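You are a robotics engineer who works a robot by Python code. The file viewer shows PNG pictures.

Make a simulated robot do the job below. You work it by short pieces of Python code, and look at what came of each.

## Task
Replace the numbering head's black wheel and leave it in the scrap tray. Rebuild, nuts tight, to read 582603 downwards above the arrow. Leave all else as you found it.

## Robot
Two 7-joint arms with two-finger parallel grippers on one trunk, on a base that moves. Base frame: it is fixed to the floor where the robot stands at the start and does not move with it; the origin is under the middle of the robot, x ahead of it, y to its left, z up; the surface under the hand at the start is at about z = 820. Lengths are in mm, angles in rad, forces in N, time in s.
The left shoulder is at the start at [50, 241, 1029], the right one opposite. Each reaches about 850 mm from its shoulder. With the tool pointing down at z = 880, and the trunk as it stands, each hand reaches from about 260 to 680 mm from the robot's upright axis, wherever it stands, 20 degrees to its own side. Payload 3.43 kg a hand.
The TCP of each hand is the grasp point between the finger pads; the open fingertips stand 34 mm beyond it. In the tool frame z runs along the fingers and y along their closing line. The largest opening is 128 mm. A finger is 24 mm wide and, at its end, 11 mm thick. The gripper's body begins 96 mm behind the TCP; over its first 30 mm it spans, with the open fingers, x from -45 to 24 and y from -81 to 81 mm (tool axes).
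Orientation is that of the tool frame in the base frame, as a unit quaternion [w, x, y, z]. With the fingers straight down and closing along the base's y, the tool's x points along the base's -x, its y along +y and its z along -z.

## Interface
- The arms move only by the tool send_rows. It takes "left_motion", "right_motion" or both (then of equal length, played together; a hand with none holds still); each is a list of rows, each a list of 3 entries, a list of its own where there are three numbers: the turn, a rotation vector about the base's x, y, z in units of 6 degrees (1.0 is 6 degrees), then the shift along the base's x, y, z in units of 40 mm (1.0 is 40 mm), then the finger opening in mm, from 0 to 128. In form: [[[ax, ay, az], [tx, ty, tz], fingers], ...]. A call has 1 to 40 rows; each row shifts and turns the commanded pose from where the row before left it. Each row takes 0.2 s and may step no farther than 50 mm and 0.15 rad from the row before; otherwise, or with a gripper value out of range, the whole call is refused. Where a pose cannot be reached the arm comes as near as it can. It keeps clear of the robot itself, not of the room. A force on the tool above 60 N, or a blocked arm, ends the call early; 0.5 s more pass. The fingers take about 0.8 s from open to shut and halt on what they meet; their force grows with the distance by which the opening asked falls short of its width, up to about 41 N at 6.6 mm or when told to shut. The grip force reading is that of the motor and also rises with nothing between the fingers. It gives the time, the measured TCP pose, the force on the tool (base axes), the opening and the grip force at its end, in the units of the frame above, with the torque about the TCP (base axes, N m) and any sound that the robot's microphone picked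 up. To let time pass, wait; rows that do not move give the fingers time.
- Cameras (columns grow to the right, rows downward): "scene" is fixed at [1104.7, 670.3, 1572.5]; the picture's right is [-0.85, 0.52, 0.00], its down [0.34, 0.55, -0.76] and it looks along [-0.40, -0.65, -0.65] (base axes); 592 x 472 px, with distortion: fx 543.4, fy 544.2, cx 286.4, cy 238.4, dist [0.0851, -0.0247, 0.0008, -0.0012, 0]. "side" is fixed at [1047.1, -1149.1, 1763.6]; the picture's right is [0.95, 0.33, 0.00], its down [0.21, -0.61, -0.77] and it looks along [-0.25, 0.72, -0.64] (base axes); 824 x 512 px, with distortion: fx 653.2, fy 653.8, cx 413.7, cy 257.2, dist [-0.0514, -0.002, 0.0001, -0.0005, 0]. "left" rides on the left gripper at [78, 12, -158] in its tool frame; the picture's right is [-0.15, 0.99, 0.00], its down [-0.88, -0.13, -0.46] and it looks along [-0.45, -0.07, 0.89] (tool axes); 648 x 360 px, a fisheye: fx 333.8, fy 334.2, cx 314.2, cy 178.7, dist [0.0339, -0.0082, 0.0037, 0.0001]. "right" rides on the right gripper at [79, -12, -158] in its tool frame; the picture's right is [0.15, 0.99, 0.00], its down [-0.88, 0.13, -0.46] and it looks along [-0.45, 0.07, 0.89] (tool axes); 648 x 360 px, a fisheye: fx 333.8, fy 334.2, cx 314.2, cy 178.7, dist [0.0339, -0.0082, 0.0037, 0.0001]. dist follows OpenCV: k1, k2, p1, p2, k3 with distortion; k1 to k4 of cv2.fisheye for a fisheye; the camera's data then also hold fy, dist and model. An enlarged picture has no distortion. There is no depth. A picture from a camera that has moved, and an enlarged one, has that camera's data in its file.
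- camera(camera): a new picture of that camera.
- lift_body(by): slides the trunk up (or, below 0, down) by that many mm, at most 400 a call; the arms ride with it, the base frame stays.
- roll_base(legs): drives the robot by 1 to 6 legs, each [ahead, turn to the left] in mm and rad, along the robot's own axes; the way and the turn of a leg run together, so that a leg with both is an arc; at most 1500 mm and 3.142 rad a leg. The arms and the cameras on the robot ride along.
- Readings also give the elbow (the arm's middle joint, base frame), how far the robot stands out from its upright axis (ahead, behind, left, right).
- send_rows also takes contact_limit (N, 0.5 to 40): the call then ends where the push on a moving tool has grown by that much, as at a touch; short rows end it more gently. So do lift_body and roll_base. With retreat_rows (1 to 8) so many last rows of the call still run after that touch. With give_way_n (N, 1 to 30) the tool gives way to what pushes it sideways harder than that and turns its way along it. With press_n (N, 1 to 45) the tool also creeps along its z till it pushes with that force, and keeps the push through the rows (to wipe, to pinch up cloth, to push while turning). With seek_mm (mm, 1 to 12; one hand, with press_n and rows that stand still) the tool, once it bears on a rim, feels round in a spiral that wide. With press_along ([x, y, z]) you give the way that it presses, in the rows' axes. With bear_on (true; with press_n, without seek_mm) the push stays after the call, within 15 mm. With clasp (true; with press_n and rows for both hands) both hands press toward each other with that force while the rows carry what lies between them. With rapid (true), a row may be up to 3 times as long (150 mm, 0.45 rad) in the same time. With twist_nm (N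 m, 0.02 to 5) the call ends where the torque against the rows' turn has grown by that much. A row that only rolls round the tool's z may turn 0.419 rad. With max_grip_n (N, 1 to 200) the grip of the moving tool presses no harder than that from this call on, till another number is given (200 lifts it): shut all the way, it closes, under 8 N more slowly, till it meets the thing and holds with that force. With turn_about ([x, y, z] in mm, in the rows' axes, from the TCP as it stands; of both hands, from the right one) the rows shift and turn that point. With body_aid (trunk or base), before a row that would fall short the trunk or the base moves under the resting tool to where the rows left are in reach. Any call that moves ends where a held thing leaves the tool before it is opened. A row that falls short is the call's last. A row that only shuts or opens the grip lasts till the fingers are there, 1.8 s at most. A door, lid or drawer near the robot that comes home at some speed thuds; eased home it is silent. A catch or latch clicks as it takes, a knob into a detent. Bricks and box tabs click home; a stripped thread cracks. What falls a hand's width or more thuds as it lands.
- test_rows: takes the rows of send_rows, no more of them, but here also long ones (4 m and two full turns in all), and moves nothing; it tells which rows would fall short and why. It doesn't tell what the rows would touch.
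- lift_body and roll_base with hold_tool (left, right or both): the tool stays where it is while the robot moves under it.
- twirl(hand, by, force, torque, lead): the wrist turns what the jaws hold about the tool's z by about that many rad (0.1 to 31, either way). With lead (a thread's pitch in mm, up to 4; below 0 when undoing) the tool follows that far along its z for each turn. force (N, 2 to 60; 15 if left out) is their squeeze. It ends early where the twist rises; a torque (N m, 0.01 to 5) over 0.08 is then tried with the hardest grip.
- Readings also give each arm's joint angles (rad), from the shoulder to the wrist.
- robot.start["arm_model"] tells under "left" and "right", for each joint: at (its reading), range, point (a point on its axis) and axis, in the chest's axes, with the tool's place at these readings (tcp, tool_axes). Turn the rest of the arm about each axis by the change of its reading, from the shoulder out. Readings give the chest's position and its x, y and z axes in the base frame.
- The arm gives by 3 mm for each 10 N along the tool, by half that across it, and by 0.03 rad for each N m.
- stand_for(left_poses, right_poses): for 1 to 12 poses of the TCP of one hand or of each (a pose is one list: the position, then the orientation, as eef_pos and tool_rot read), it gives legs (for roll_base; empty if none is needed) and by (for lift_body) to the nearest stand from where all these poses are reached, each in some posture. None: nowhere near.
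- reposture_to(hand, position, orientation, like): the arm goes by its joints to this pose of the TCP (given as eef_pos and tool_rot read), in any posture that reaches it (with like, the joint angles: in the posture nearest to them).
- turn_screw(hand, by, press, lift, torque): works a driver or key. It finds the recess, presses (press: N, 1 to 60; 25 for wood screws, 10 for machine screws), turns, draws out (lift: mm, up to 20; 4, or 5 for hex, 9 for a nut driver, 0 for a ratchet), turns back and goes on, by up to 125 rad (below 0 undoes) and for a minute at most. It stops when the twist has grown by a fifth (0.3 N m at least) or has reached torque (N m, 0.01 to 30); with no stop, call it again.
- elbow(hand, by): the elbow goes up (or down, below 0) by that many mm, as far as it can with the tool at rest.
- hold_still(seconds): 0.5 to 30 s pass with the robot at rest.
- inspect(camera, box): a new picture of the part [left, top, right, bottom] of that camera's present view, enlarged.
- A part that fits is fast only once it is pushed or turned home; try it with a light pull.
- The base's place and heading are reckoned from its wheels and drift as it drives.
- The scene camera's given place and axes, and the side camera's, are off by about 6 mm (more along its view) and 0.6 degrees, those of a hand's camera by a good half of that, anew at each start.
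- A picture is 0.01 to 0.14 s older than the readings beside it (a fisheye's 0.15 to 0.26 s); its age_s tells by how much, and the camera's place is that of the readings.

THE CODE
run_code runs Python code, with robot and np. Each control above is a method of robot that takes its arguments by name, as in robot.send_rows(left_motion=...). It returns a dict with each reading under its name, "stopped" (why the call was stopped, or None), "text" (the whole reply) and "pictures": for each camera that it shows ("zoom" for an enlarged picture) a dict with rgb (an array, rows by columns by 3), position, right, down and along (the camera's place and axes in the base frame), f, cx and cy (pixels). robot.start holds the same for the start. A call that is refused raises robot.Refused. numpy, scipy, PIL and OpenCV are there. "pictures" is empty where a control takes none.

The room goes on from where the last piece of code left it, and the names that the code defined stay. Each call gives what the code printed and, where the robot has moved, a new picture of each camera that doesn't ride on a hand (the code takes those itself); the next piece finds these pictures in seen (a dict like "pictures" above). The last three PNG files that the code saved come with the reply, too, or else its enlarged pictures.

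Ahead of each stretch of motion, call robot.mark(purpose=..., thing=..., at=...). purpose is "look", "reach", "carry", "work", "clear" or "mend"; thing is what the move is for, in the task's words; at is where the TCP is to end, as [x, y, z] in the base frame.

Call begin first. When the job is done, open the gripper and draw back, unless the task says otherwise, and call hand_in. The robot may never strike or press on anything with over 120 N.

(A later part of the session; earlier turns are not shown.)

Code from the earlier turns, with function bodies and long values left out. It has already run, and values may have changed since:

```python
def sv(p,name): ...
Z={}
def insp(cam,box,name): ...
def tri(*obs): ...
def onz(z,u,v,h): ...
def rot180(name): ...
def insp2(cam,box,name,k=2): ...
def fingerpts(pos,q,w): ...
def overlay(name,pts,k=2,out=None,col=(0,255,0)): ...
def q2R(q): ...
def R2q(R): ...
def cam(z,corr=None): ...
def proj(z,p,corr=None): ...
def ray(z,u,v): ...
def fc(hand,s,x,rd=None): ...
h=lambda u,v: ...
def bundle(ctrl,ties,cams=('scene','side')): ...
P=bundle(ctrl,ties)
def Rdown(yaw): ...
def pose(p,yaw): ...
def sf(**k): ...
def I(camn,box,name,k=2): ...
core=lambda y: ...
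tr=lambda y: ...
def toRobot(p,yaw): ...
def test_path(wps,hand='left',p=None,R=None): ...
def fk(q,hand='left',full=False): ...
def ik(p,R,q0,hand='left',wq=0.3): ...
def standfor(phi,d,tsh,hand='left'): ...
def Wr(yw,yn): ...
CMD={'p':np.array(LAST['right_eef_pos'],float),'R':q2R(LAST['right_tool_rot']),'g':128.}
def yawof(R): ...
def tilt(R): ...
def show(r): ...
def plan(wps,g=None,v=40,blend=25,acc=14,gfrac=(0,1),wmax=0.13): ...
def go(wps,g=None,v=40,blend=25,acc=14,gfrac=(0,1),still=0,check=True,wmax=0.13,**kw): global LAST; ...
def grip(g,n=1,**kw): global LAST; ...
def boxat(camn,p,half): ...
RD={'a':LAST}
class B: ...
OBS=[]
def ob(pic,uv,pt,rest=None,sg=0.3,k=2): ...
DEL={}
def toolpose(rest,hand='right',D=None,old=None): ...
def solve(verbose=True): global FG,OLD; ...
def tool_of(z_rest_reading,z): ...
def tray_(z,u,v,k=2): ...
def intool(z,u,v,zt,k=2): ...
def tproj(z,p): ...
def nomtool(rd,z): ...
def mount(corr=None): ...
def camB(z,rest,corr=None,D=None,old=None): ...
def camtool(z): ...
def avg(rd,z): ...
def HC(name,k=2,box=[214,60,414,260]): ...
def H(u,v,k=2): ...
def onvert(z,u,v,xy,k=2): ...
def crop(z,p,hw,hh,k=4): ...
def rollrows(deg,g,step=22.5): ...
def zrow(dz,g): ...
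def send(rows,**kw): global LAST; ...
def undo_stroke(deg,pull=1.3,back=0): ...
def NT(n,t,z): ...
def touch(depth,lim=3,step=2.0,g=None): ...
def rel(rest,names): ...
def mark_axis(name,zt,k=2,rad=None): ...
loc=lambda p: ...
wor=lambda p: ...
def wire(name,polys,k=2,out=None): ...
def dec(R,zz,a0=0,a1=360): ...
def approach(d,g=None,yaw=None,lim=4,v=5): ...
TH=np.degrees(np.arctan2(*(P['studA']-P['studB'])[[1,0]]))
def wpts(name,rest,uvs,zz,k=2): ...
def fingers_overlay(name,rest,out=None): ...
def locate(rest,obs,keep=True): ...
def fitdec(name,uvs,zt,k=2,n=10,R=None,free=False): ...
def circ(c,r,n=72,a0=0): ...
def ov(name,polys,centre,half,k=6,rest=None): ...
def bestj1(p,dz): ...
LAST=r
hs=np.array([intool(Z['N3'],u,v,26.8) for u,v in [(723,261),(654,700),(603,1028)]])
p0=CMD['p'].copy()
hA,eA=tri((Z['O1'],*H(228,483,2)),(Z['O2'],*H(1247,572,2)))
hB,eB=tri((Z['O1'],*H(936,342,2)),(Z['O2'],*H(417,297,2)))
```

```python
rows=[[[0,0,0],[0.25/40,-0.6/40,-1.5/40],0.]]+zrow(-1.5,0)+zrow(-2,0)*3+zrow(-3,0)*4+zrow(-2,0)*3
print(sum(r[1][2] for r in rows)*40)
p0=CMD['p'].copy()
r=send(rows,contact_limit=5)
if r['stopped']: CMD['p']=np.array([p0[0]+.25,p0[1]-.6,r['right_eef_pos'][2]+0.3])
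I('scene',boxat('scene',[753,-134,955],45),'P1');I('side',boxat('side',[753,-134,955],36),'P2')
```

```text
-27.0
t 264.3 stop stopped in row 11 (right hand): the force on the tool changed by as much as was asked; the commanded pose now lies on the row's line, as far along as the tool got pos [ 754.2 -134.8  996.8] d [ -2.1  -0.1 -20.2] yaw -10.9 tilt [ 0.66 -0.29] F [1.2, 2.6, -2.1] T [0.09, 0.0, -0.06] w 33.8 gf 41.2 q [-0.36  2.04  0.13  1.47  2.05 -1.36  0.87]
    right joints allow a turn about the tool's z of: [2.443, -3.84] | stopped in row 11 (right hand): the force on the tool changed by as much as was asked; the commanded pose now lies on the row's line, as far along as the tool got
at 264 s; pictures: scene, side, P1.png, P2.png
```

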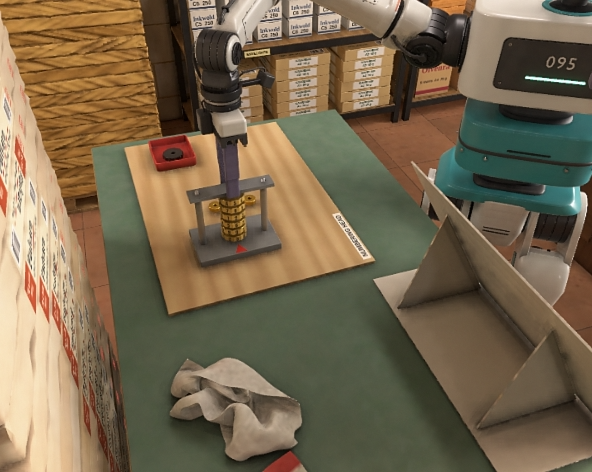

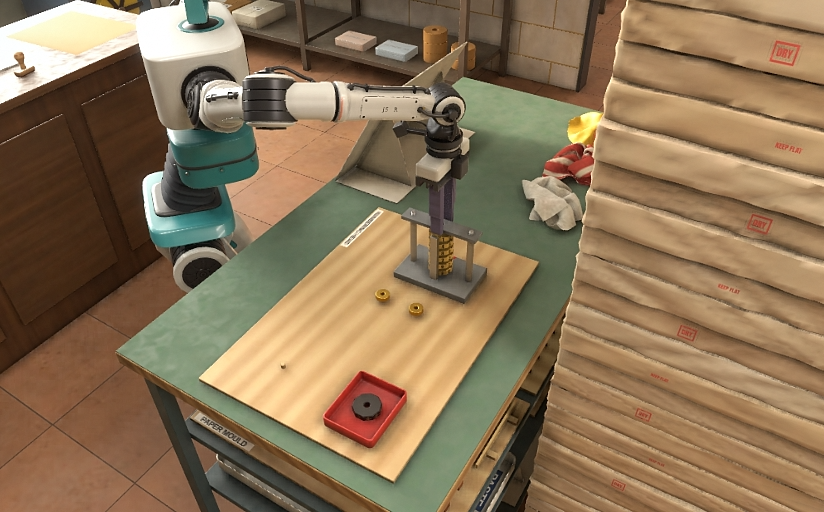

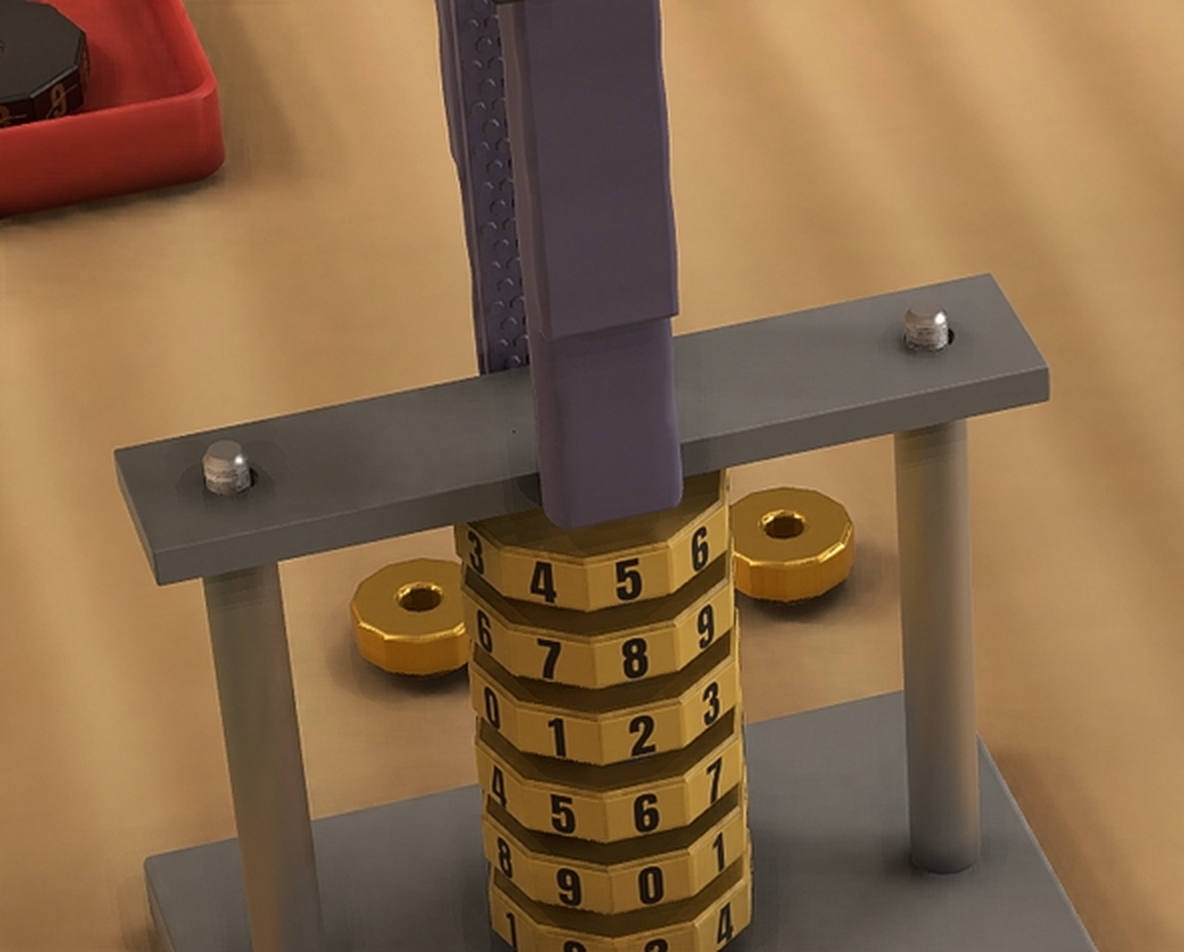

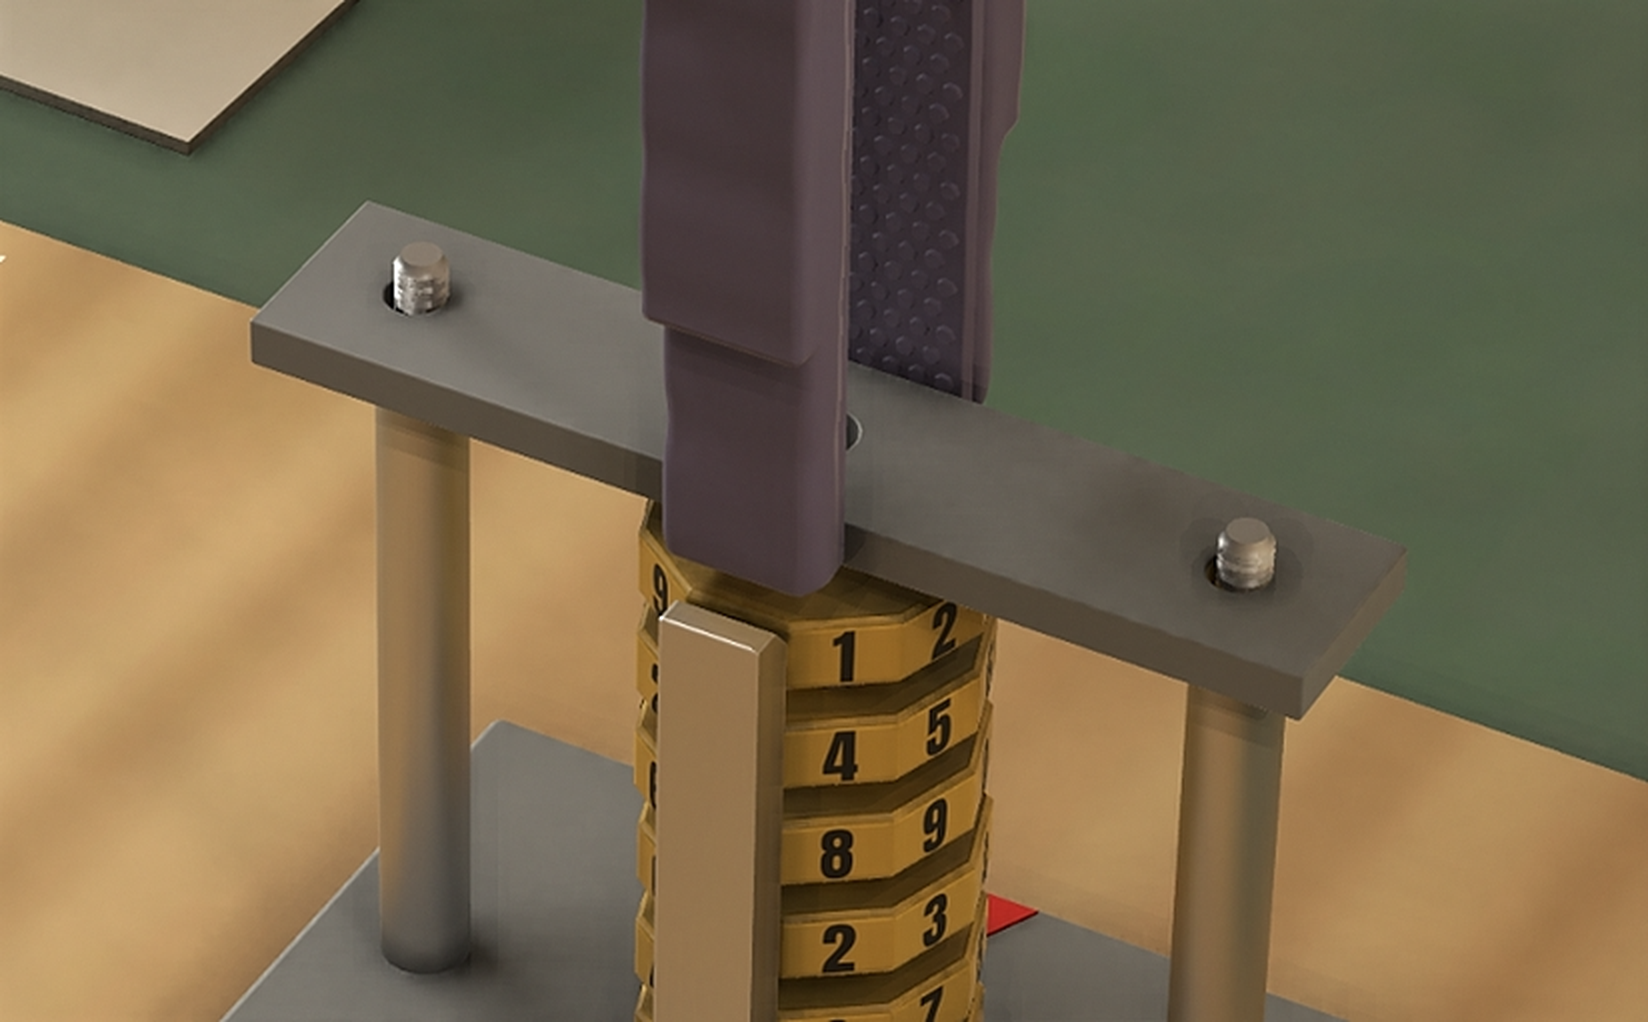

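```python
p0=CMD['p'].copy()
rows=[[[0,0,0],[0.9/40,0.7/40,-0.8/40],0.]]+zrow(-1.5,0)*5
r=send(rows,contact_limit=6)
if r['stopped']: CMD['p']=np.array([p0[0]+.9,p0[1]+.7,r['right_eef_pos'][2]+0.3])
I('scene',boxat('scene',[753,-134,955],45),'P1');I('side',boxat('side',[753,-134,955],36),'P2')
```

```text
t 265.6 stop stopped in row 4 (right hand): the force on the tool changed by as much as was asked; the commanded pose now lies on the row's line, as far along as the tool got pos [ 754.3 -134.7  996.8] d [-2.25  0.6  -0.3 ] yaw -11.0 tilt [ 0.54 -0.4 ] F [0.8, -0.2, -1.8] T [0.0, 0.01, 0.02] w 33.8 gf 41.2 q [-0.37  2.05  0.14  1.47  2.05 -1.36  0.87]
    right joints allow a turn about the tool's z of: [2.443, -3.84] | stopped in row 4 (right hand): the force on the tool changed by as much as was asked; the commanded pose now lies on the row's line, as far along as the tool got
at 266 s; pictures: scene, side, P1.png, P2.png
```

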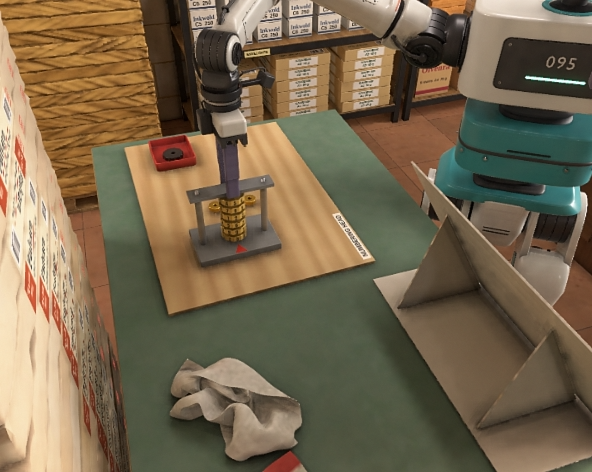

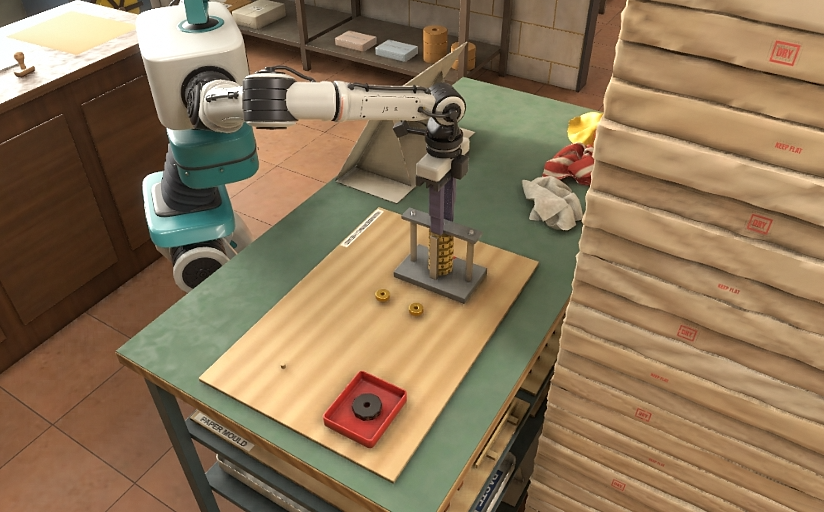

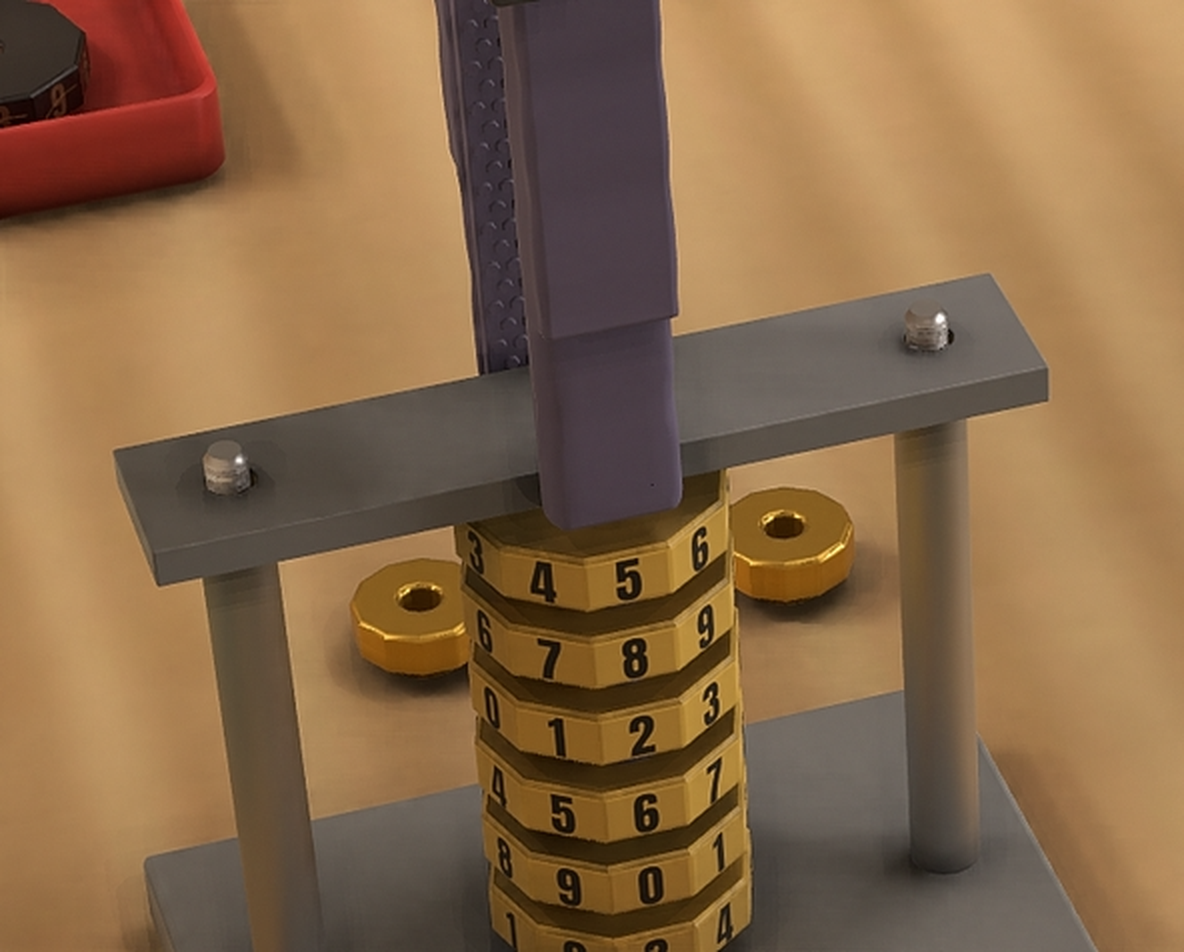

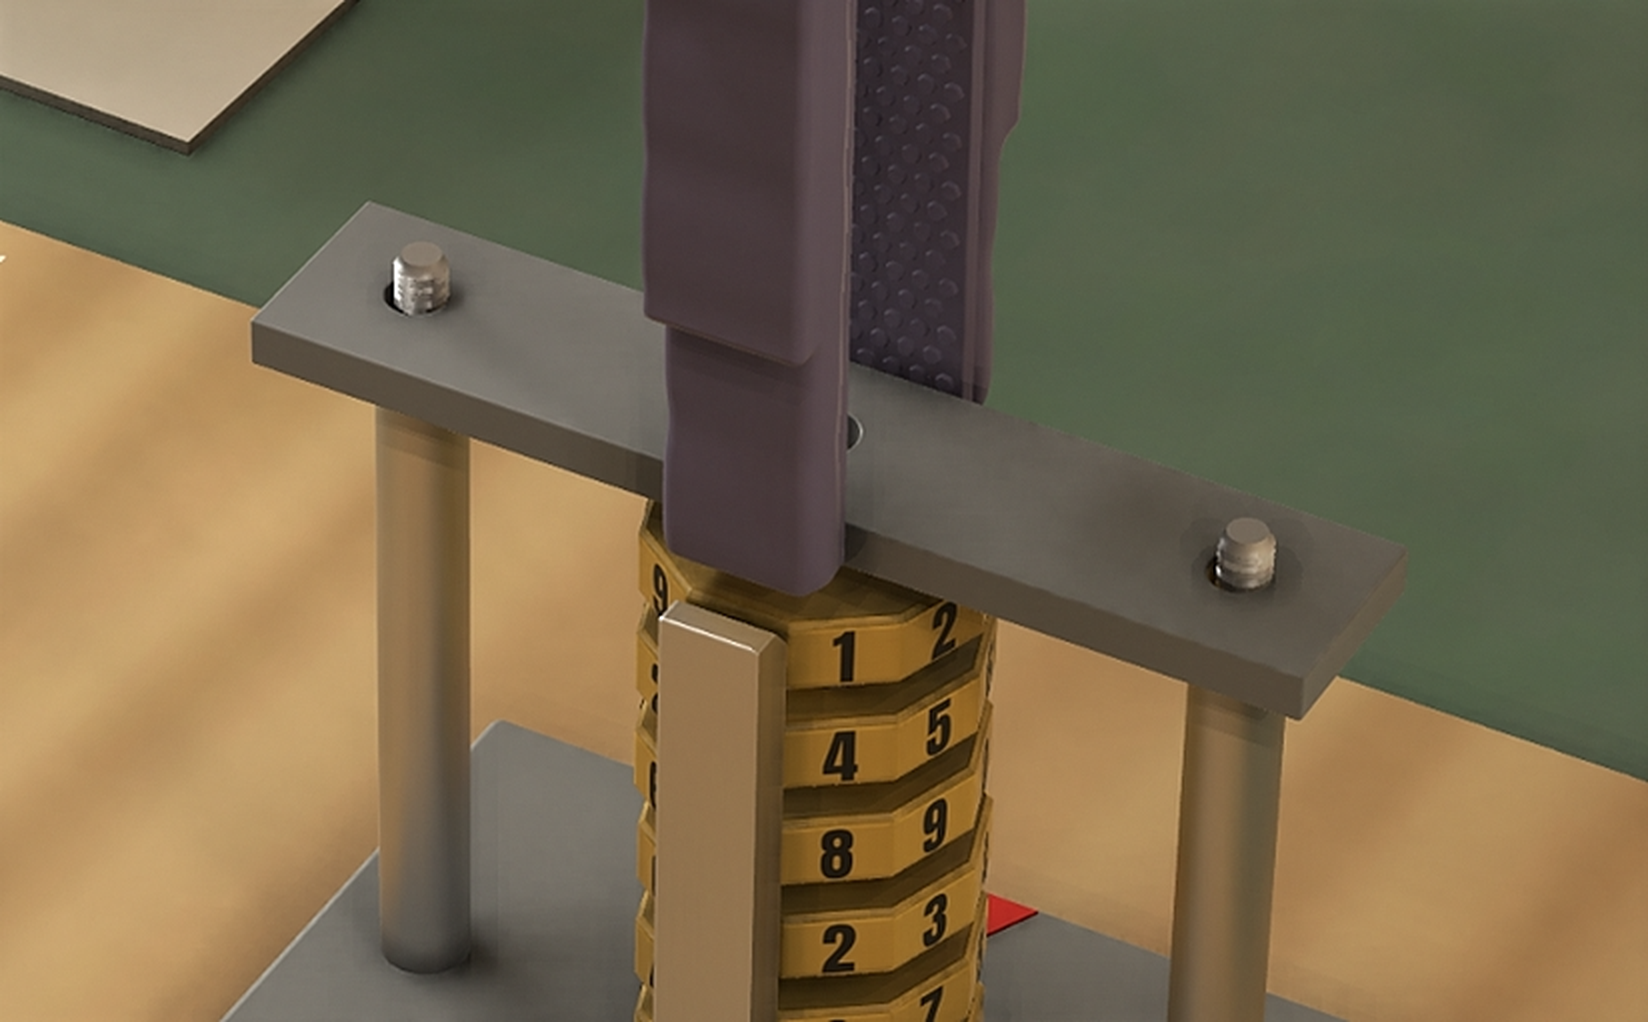

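```python
print(tri((Z['P1'],*H(114,449,2)),(Z['P2'],*H(1301,678,2))), tri((Z['P1'],*H(156,553,2)),(Z['P2'],*H(1407,549,2))))
print(tri((Z['P1'],*H(990,274,2)),(Z['P2'],*H(252,322,2))), tri((Z['P1'],*H(1048,367,2)),(Z['P2'],*H(369,202,2))))
print(tri((Z['O1'],*H(110,453,2)),(Z['O2'],*H(1309,677,2))), tri((Z['O1'],*H(153,558,2)),(Z['O2'],*H(1416,548,2))))
print(tri((Z['O1'],*H(998,279,2)),(Z['O2'],*H(252,322,2))), tri((Z['O1'],*H(1057,373,2)),(Z['O2'],*H(370,205,2))))
HC('P3',box=[290,125,340,175]);HC('P4',box=[302,40,352,90]);HC('P5',box=[280,205,330,255])
print(CMD['p'])
```

```text
(array([ 831.3 , -167.27,  969.54]), [0.06, 0.06]) (array([ 837.56, -134.13,  969.24]), [0.15, 0.15])
(array([ 667.25, -135.23,  968.98]), [0.01, 0.01]) (array([ 673.58, -102.35,  969.3 ]), [0.02, 0.02])
(array([ 831.49, -166.32,  988.72]), [0.09, 0.09]) (array([ 837.75, -132.82,  988.31]), [0.09, 0.09])
(array([ 667.42, -134.03,  988.34]), [0.02, 0.02]) (array([ 673.74, -101.12,  988.29]), [0.04, 0.04])
[ 757.45 -134.6   997.1 ]
at 266 s; pictures: P3.png, P4.png, P5.png
```

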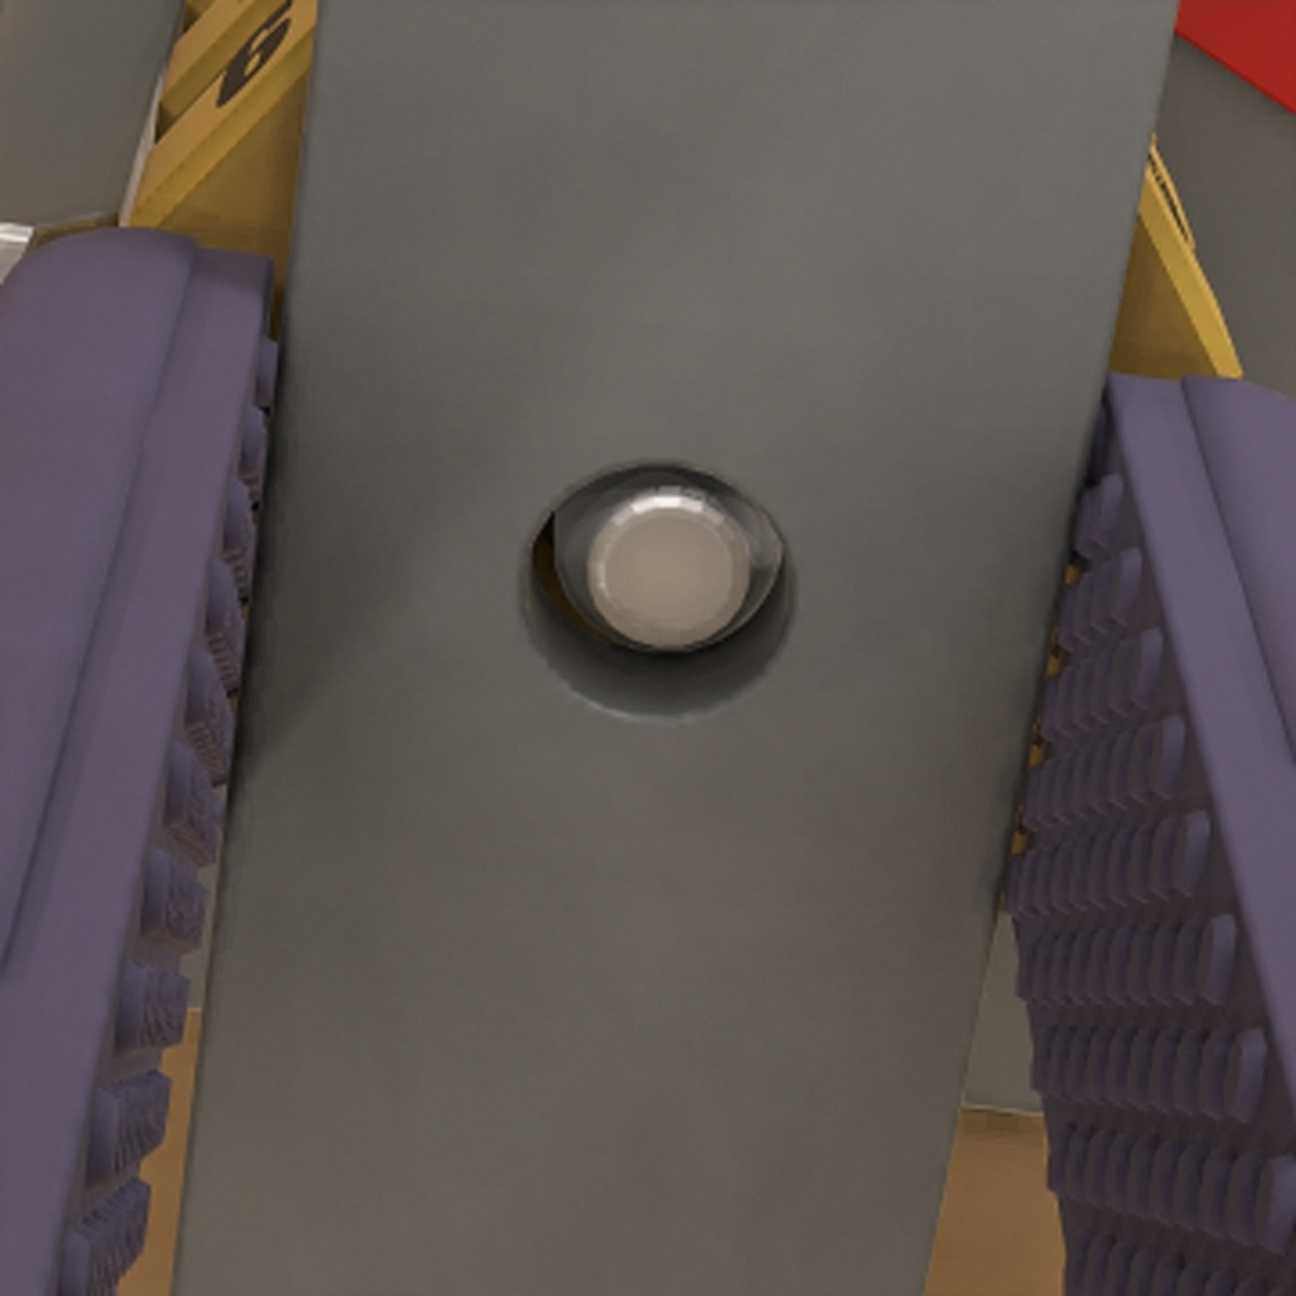

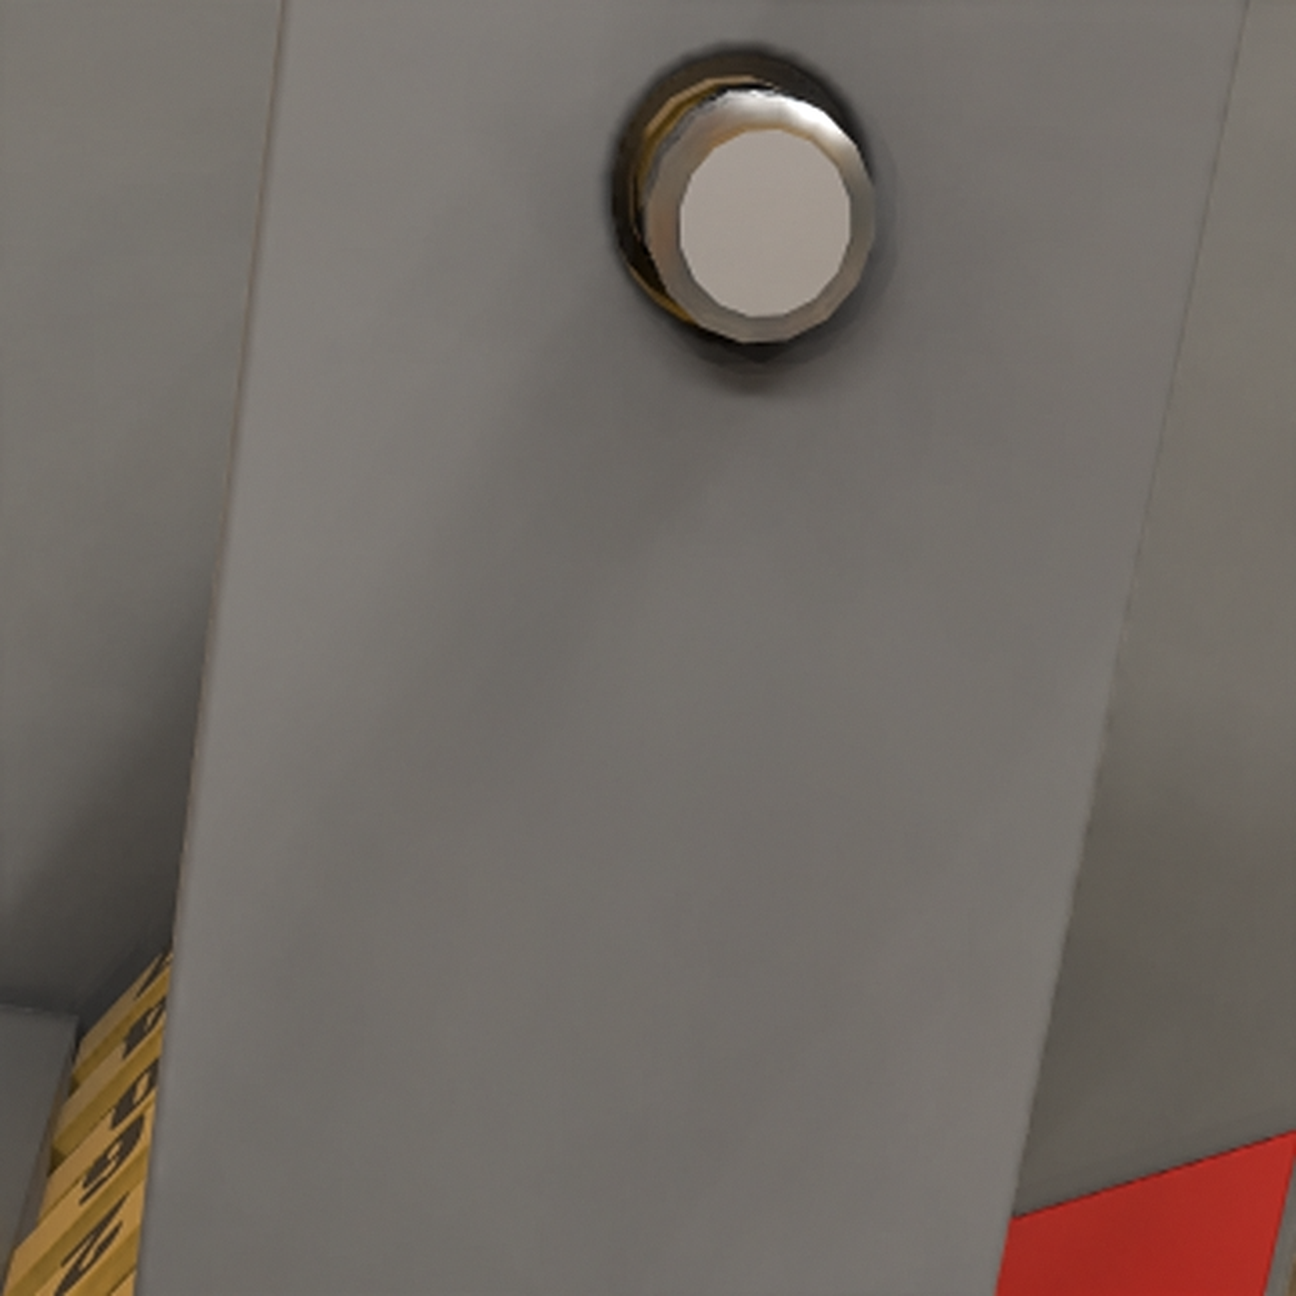

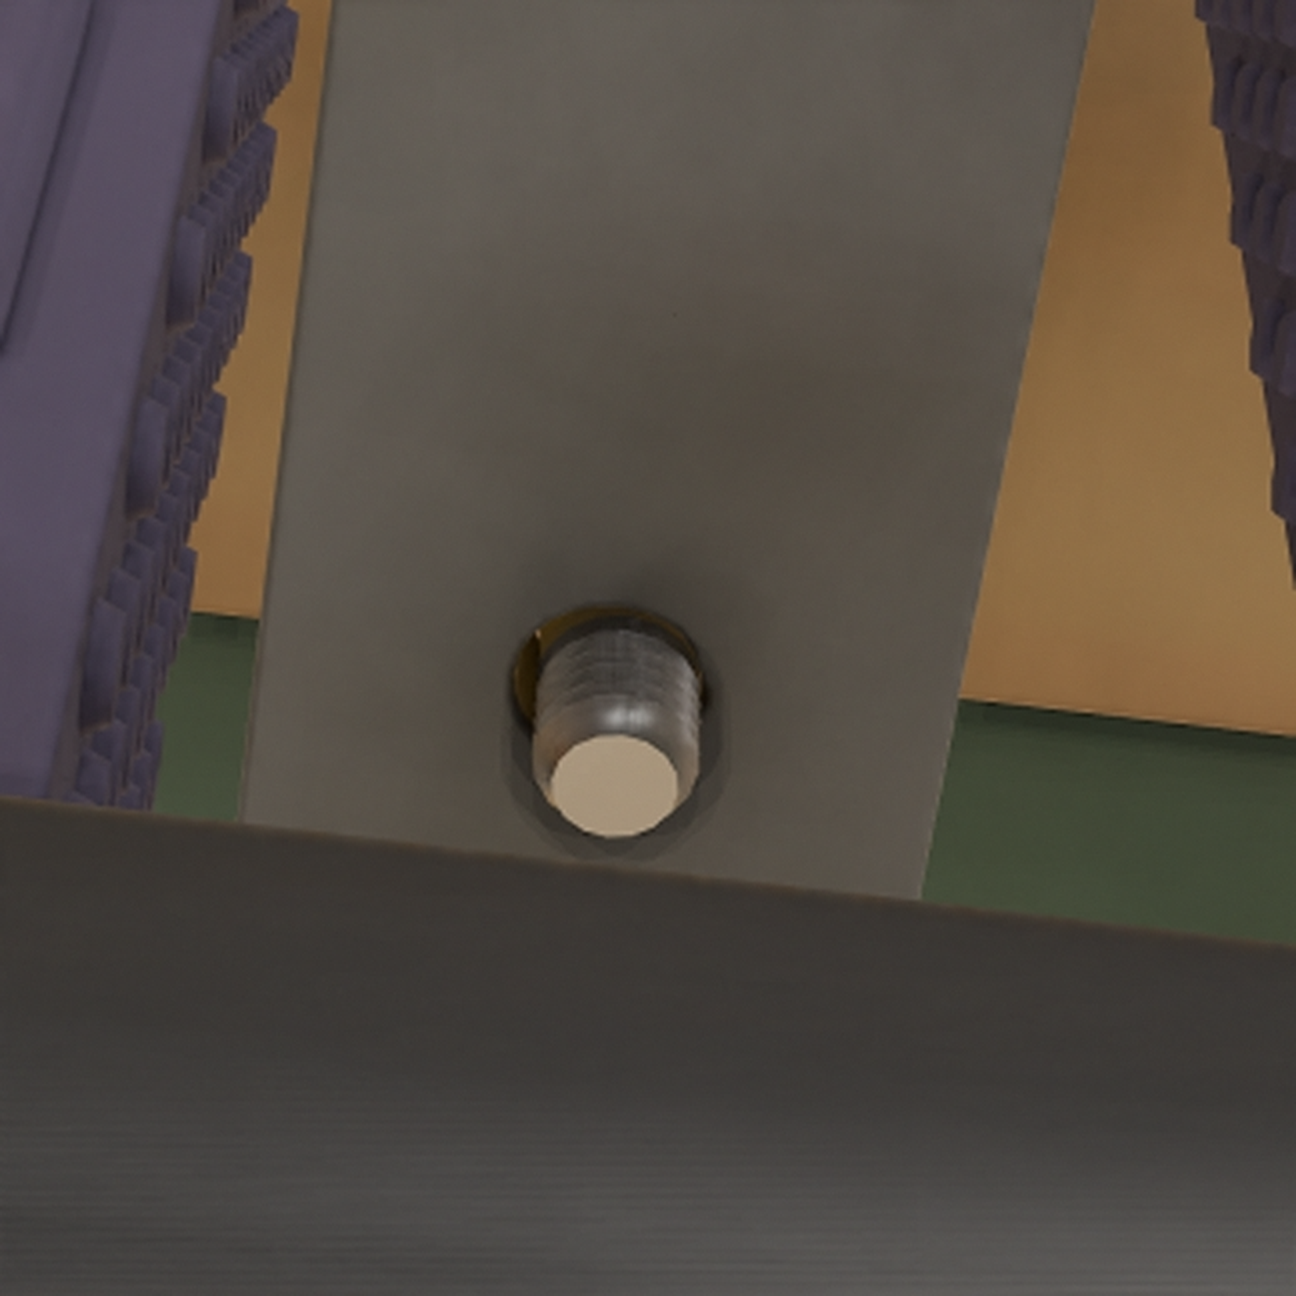

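```python
p0=CMD['p'].copy()
rows=[[[0,0,0],[0.5/40,0.8/40,0.3/40],0.]]+zrow(0,0)+zrow(-1.0,0)+zrow(-1.5,0)*5
r=send(rows,contact_limit=8)
if r['stopped']: CMD['p']=np.array([p0[0]+.5,p0[1]+.8,r['right_eef_pos'][2]+0.3])
I('scene',boxat('scene',[753,-134,955],45),'P1');I('side',boxat('side',[753,-134,955],36),'P2');HC('P3',box=[290,125,340,175])
```

```text
t 268.0 stop stopped in row 8 (right hand): the force on the tool changed by as much as was asked; the commanded pose now lies on the row's line, as far along as the tool got pos [ 754.  -133.5  993.1] d [-3.45  1.1  -4.  ] yaw -10.9 tilt [ 0.1  -0.13] F [-0.1, -1.5, -2.2] T [-0.02, 0.08, 0.02] w 33.8 gf 40.9 q [-0.39  2.05  0.14  1.46  2.05 -1.35  0.88]
    right joints allow a turn about the tool's z of: [2.443, -3.84] | stopped in row 8 (right hand): the force on the tool changed by as much as was asked; the commanded pose now lies on the row's line, as far along as the tool got
at 268 s; pictures: scene, side, P1.png, P2.png, P3.png
```

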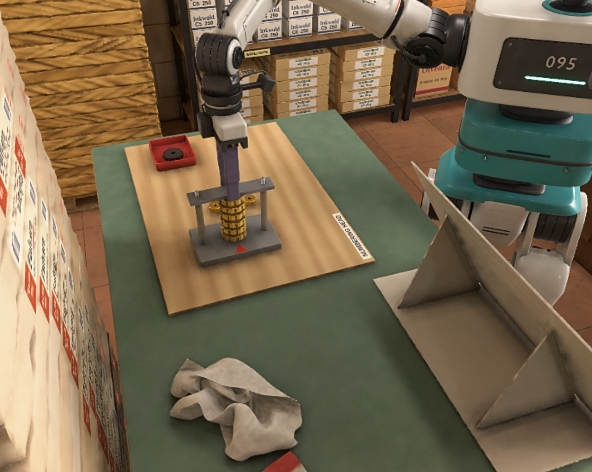

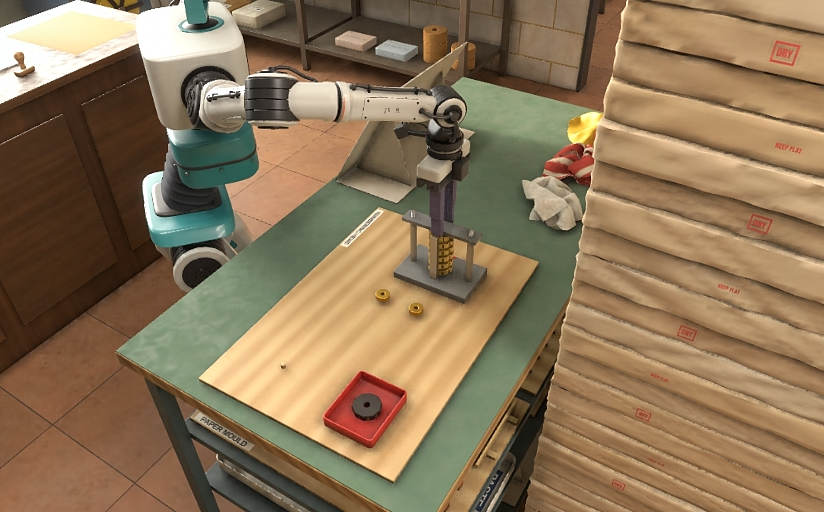

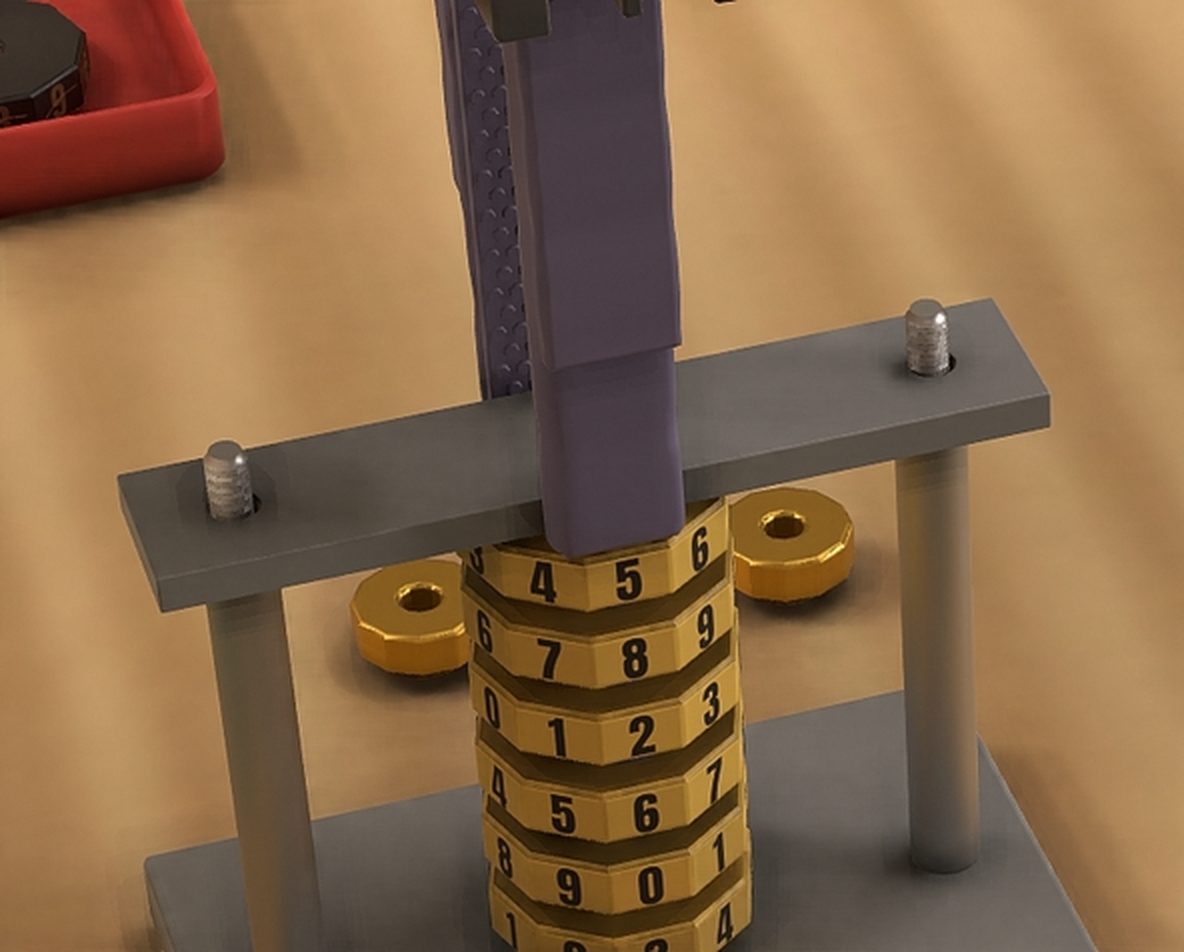

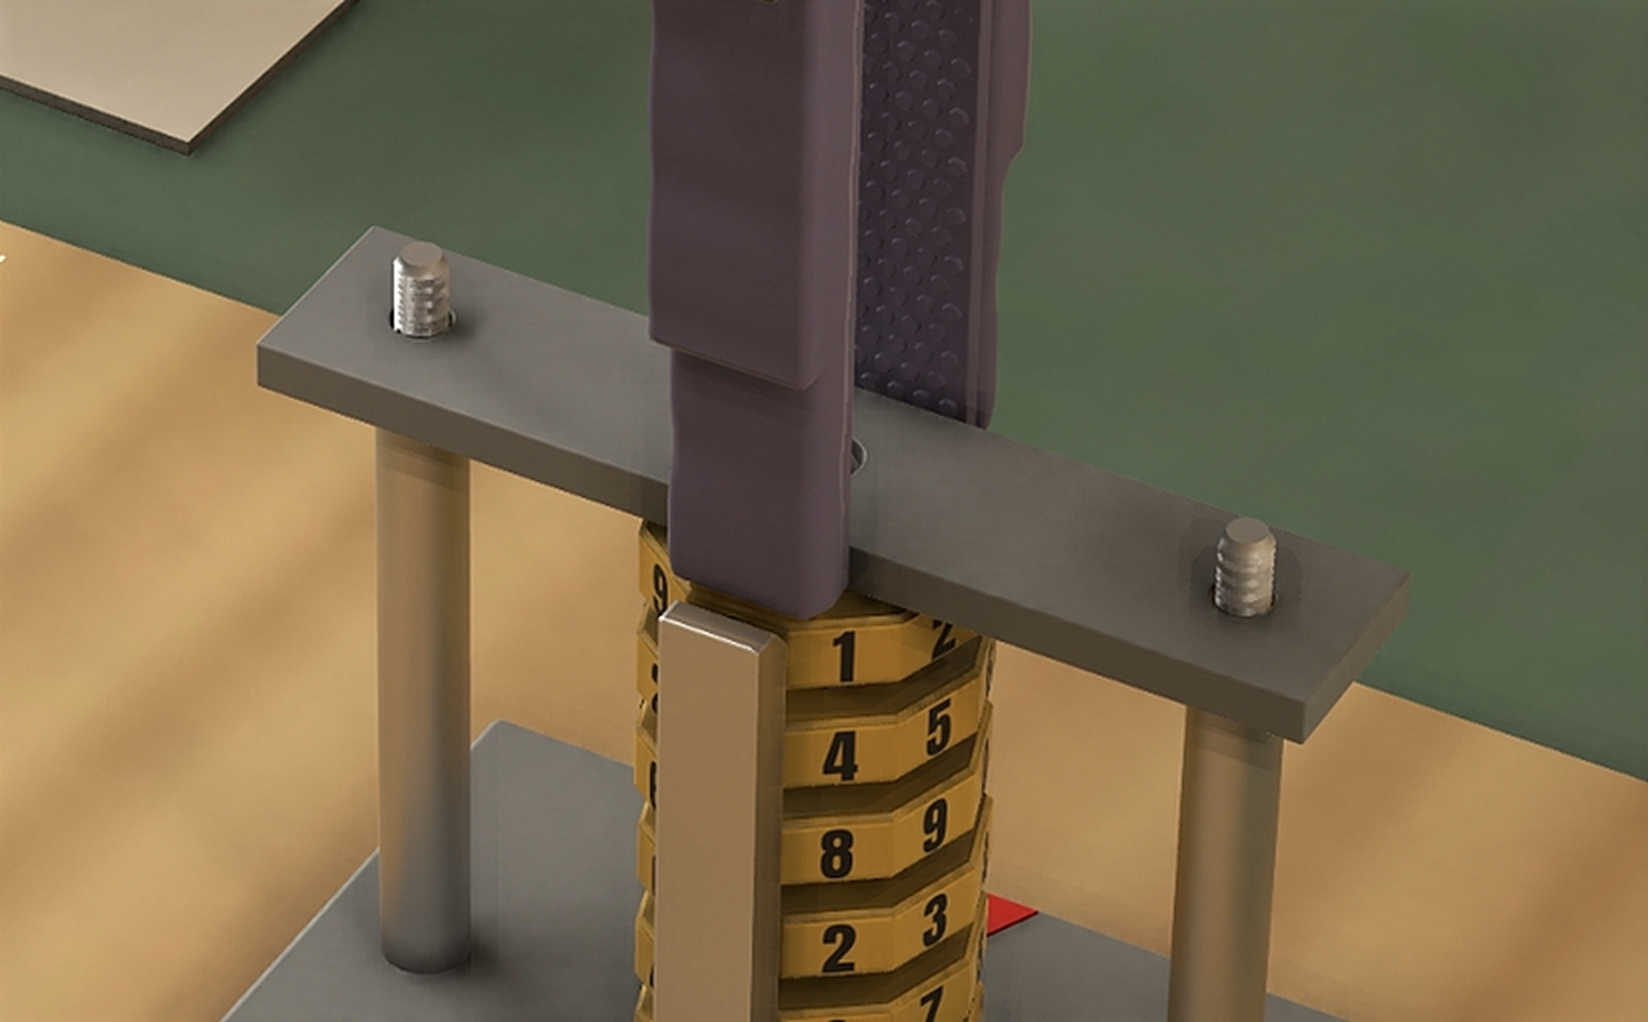

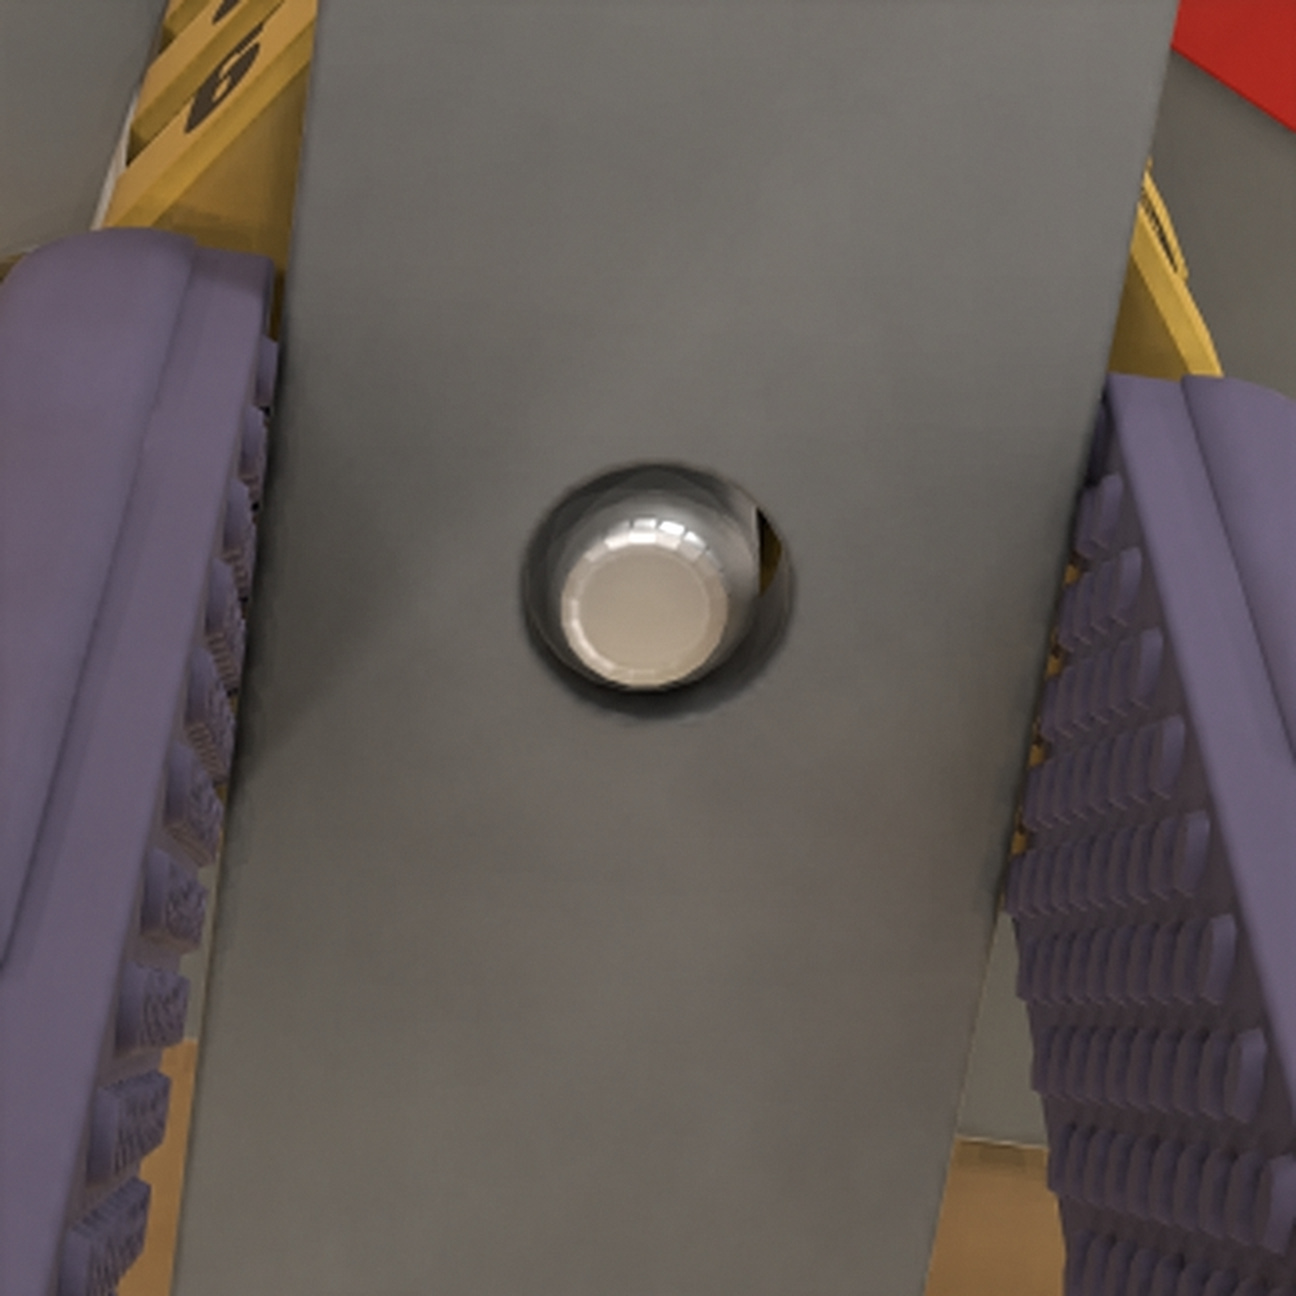

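```python
cs=[tri((Z['P1'],*H(*a,2)),(Z['P2'],*H(*b,2)))[0] for a,b in [((118,475),(1304,702)),((159,580),(1410,574)),((991,298),(258,345)),((1050,393),(375,226))]]
print(np.array(cs),np.mean(cs,0));print([P[k] for k in ('br+-','br++','br--','br-+')],np.mean([P[k] for k in ('br+-','br++','br--','br-+')],0))
print([k for k in Z][:80])
```

```text
[[ 831.68 -166.13  964.59]
 [ 838.07 -133.08  964.18]
 [ 667.73 -134.24  964.3 ]
 [ 674.01 -101.15  964.32]] [ 752.87 -133.65  964.35]
[array([ 832.04, -166.59,  964.22]), array([ 838.29, -133.95,  964.52]), array([ 668.06, -134.44,  963.77]), array([ 674.62, -101.57,  964.08])] [ 753.25 -134.14  964.15]
['s1', 's2', 'd1', 's3', 's4', 'd2', 'd3', 'l1', 'l2', 'l3', 'f1', 'f2', 'f3', 'dall', 'call', 'd4', 's5', 'd5', 'd6', 's6', 'r1', 'r2', 'd7', 'r3', 'a1', 'a2', 'a3', 'b1', 'b2', 'b3', 'c0', 'c3', 'c1', 'c2', 'd0', 'e0', 'e2', 'e1', 'g3', 'g1', 'h0', 'h1', 'i0', 'i2', 'j3', 'j1', 'j2', 'k3', 'k1', 'k2', 'k4', 'm3', 'm2', 'n3', 'n1', 'n2', 'o3', 'o1', 'o2', 'p3', 'p1', 'p2', 'q3', 'q1', 'r3_', 'r2_', 't3', 't1', 't2', 'u3', 'u1', 'v3', 'v1', 'w3', 'w1', 'w2', 'w4', 'x3', 'x1', 'x2']
at 268 s; pictures: none, as the robot has not moved
```

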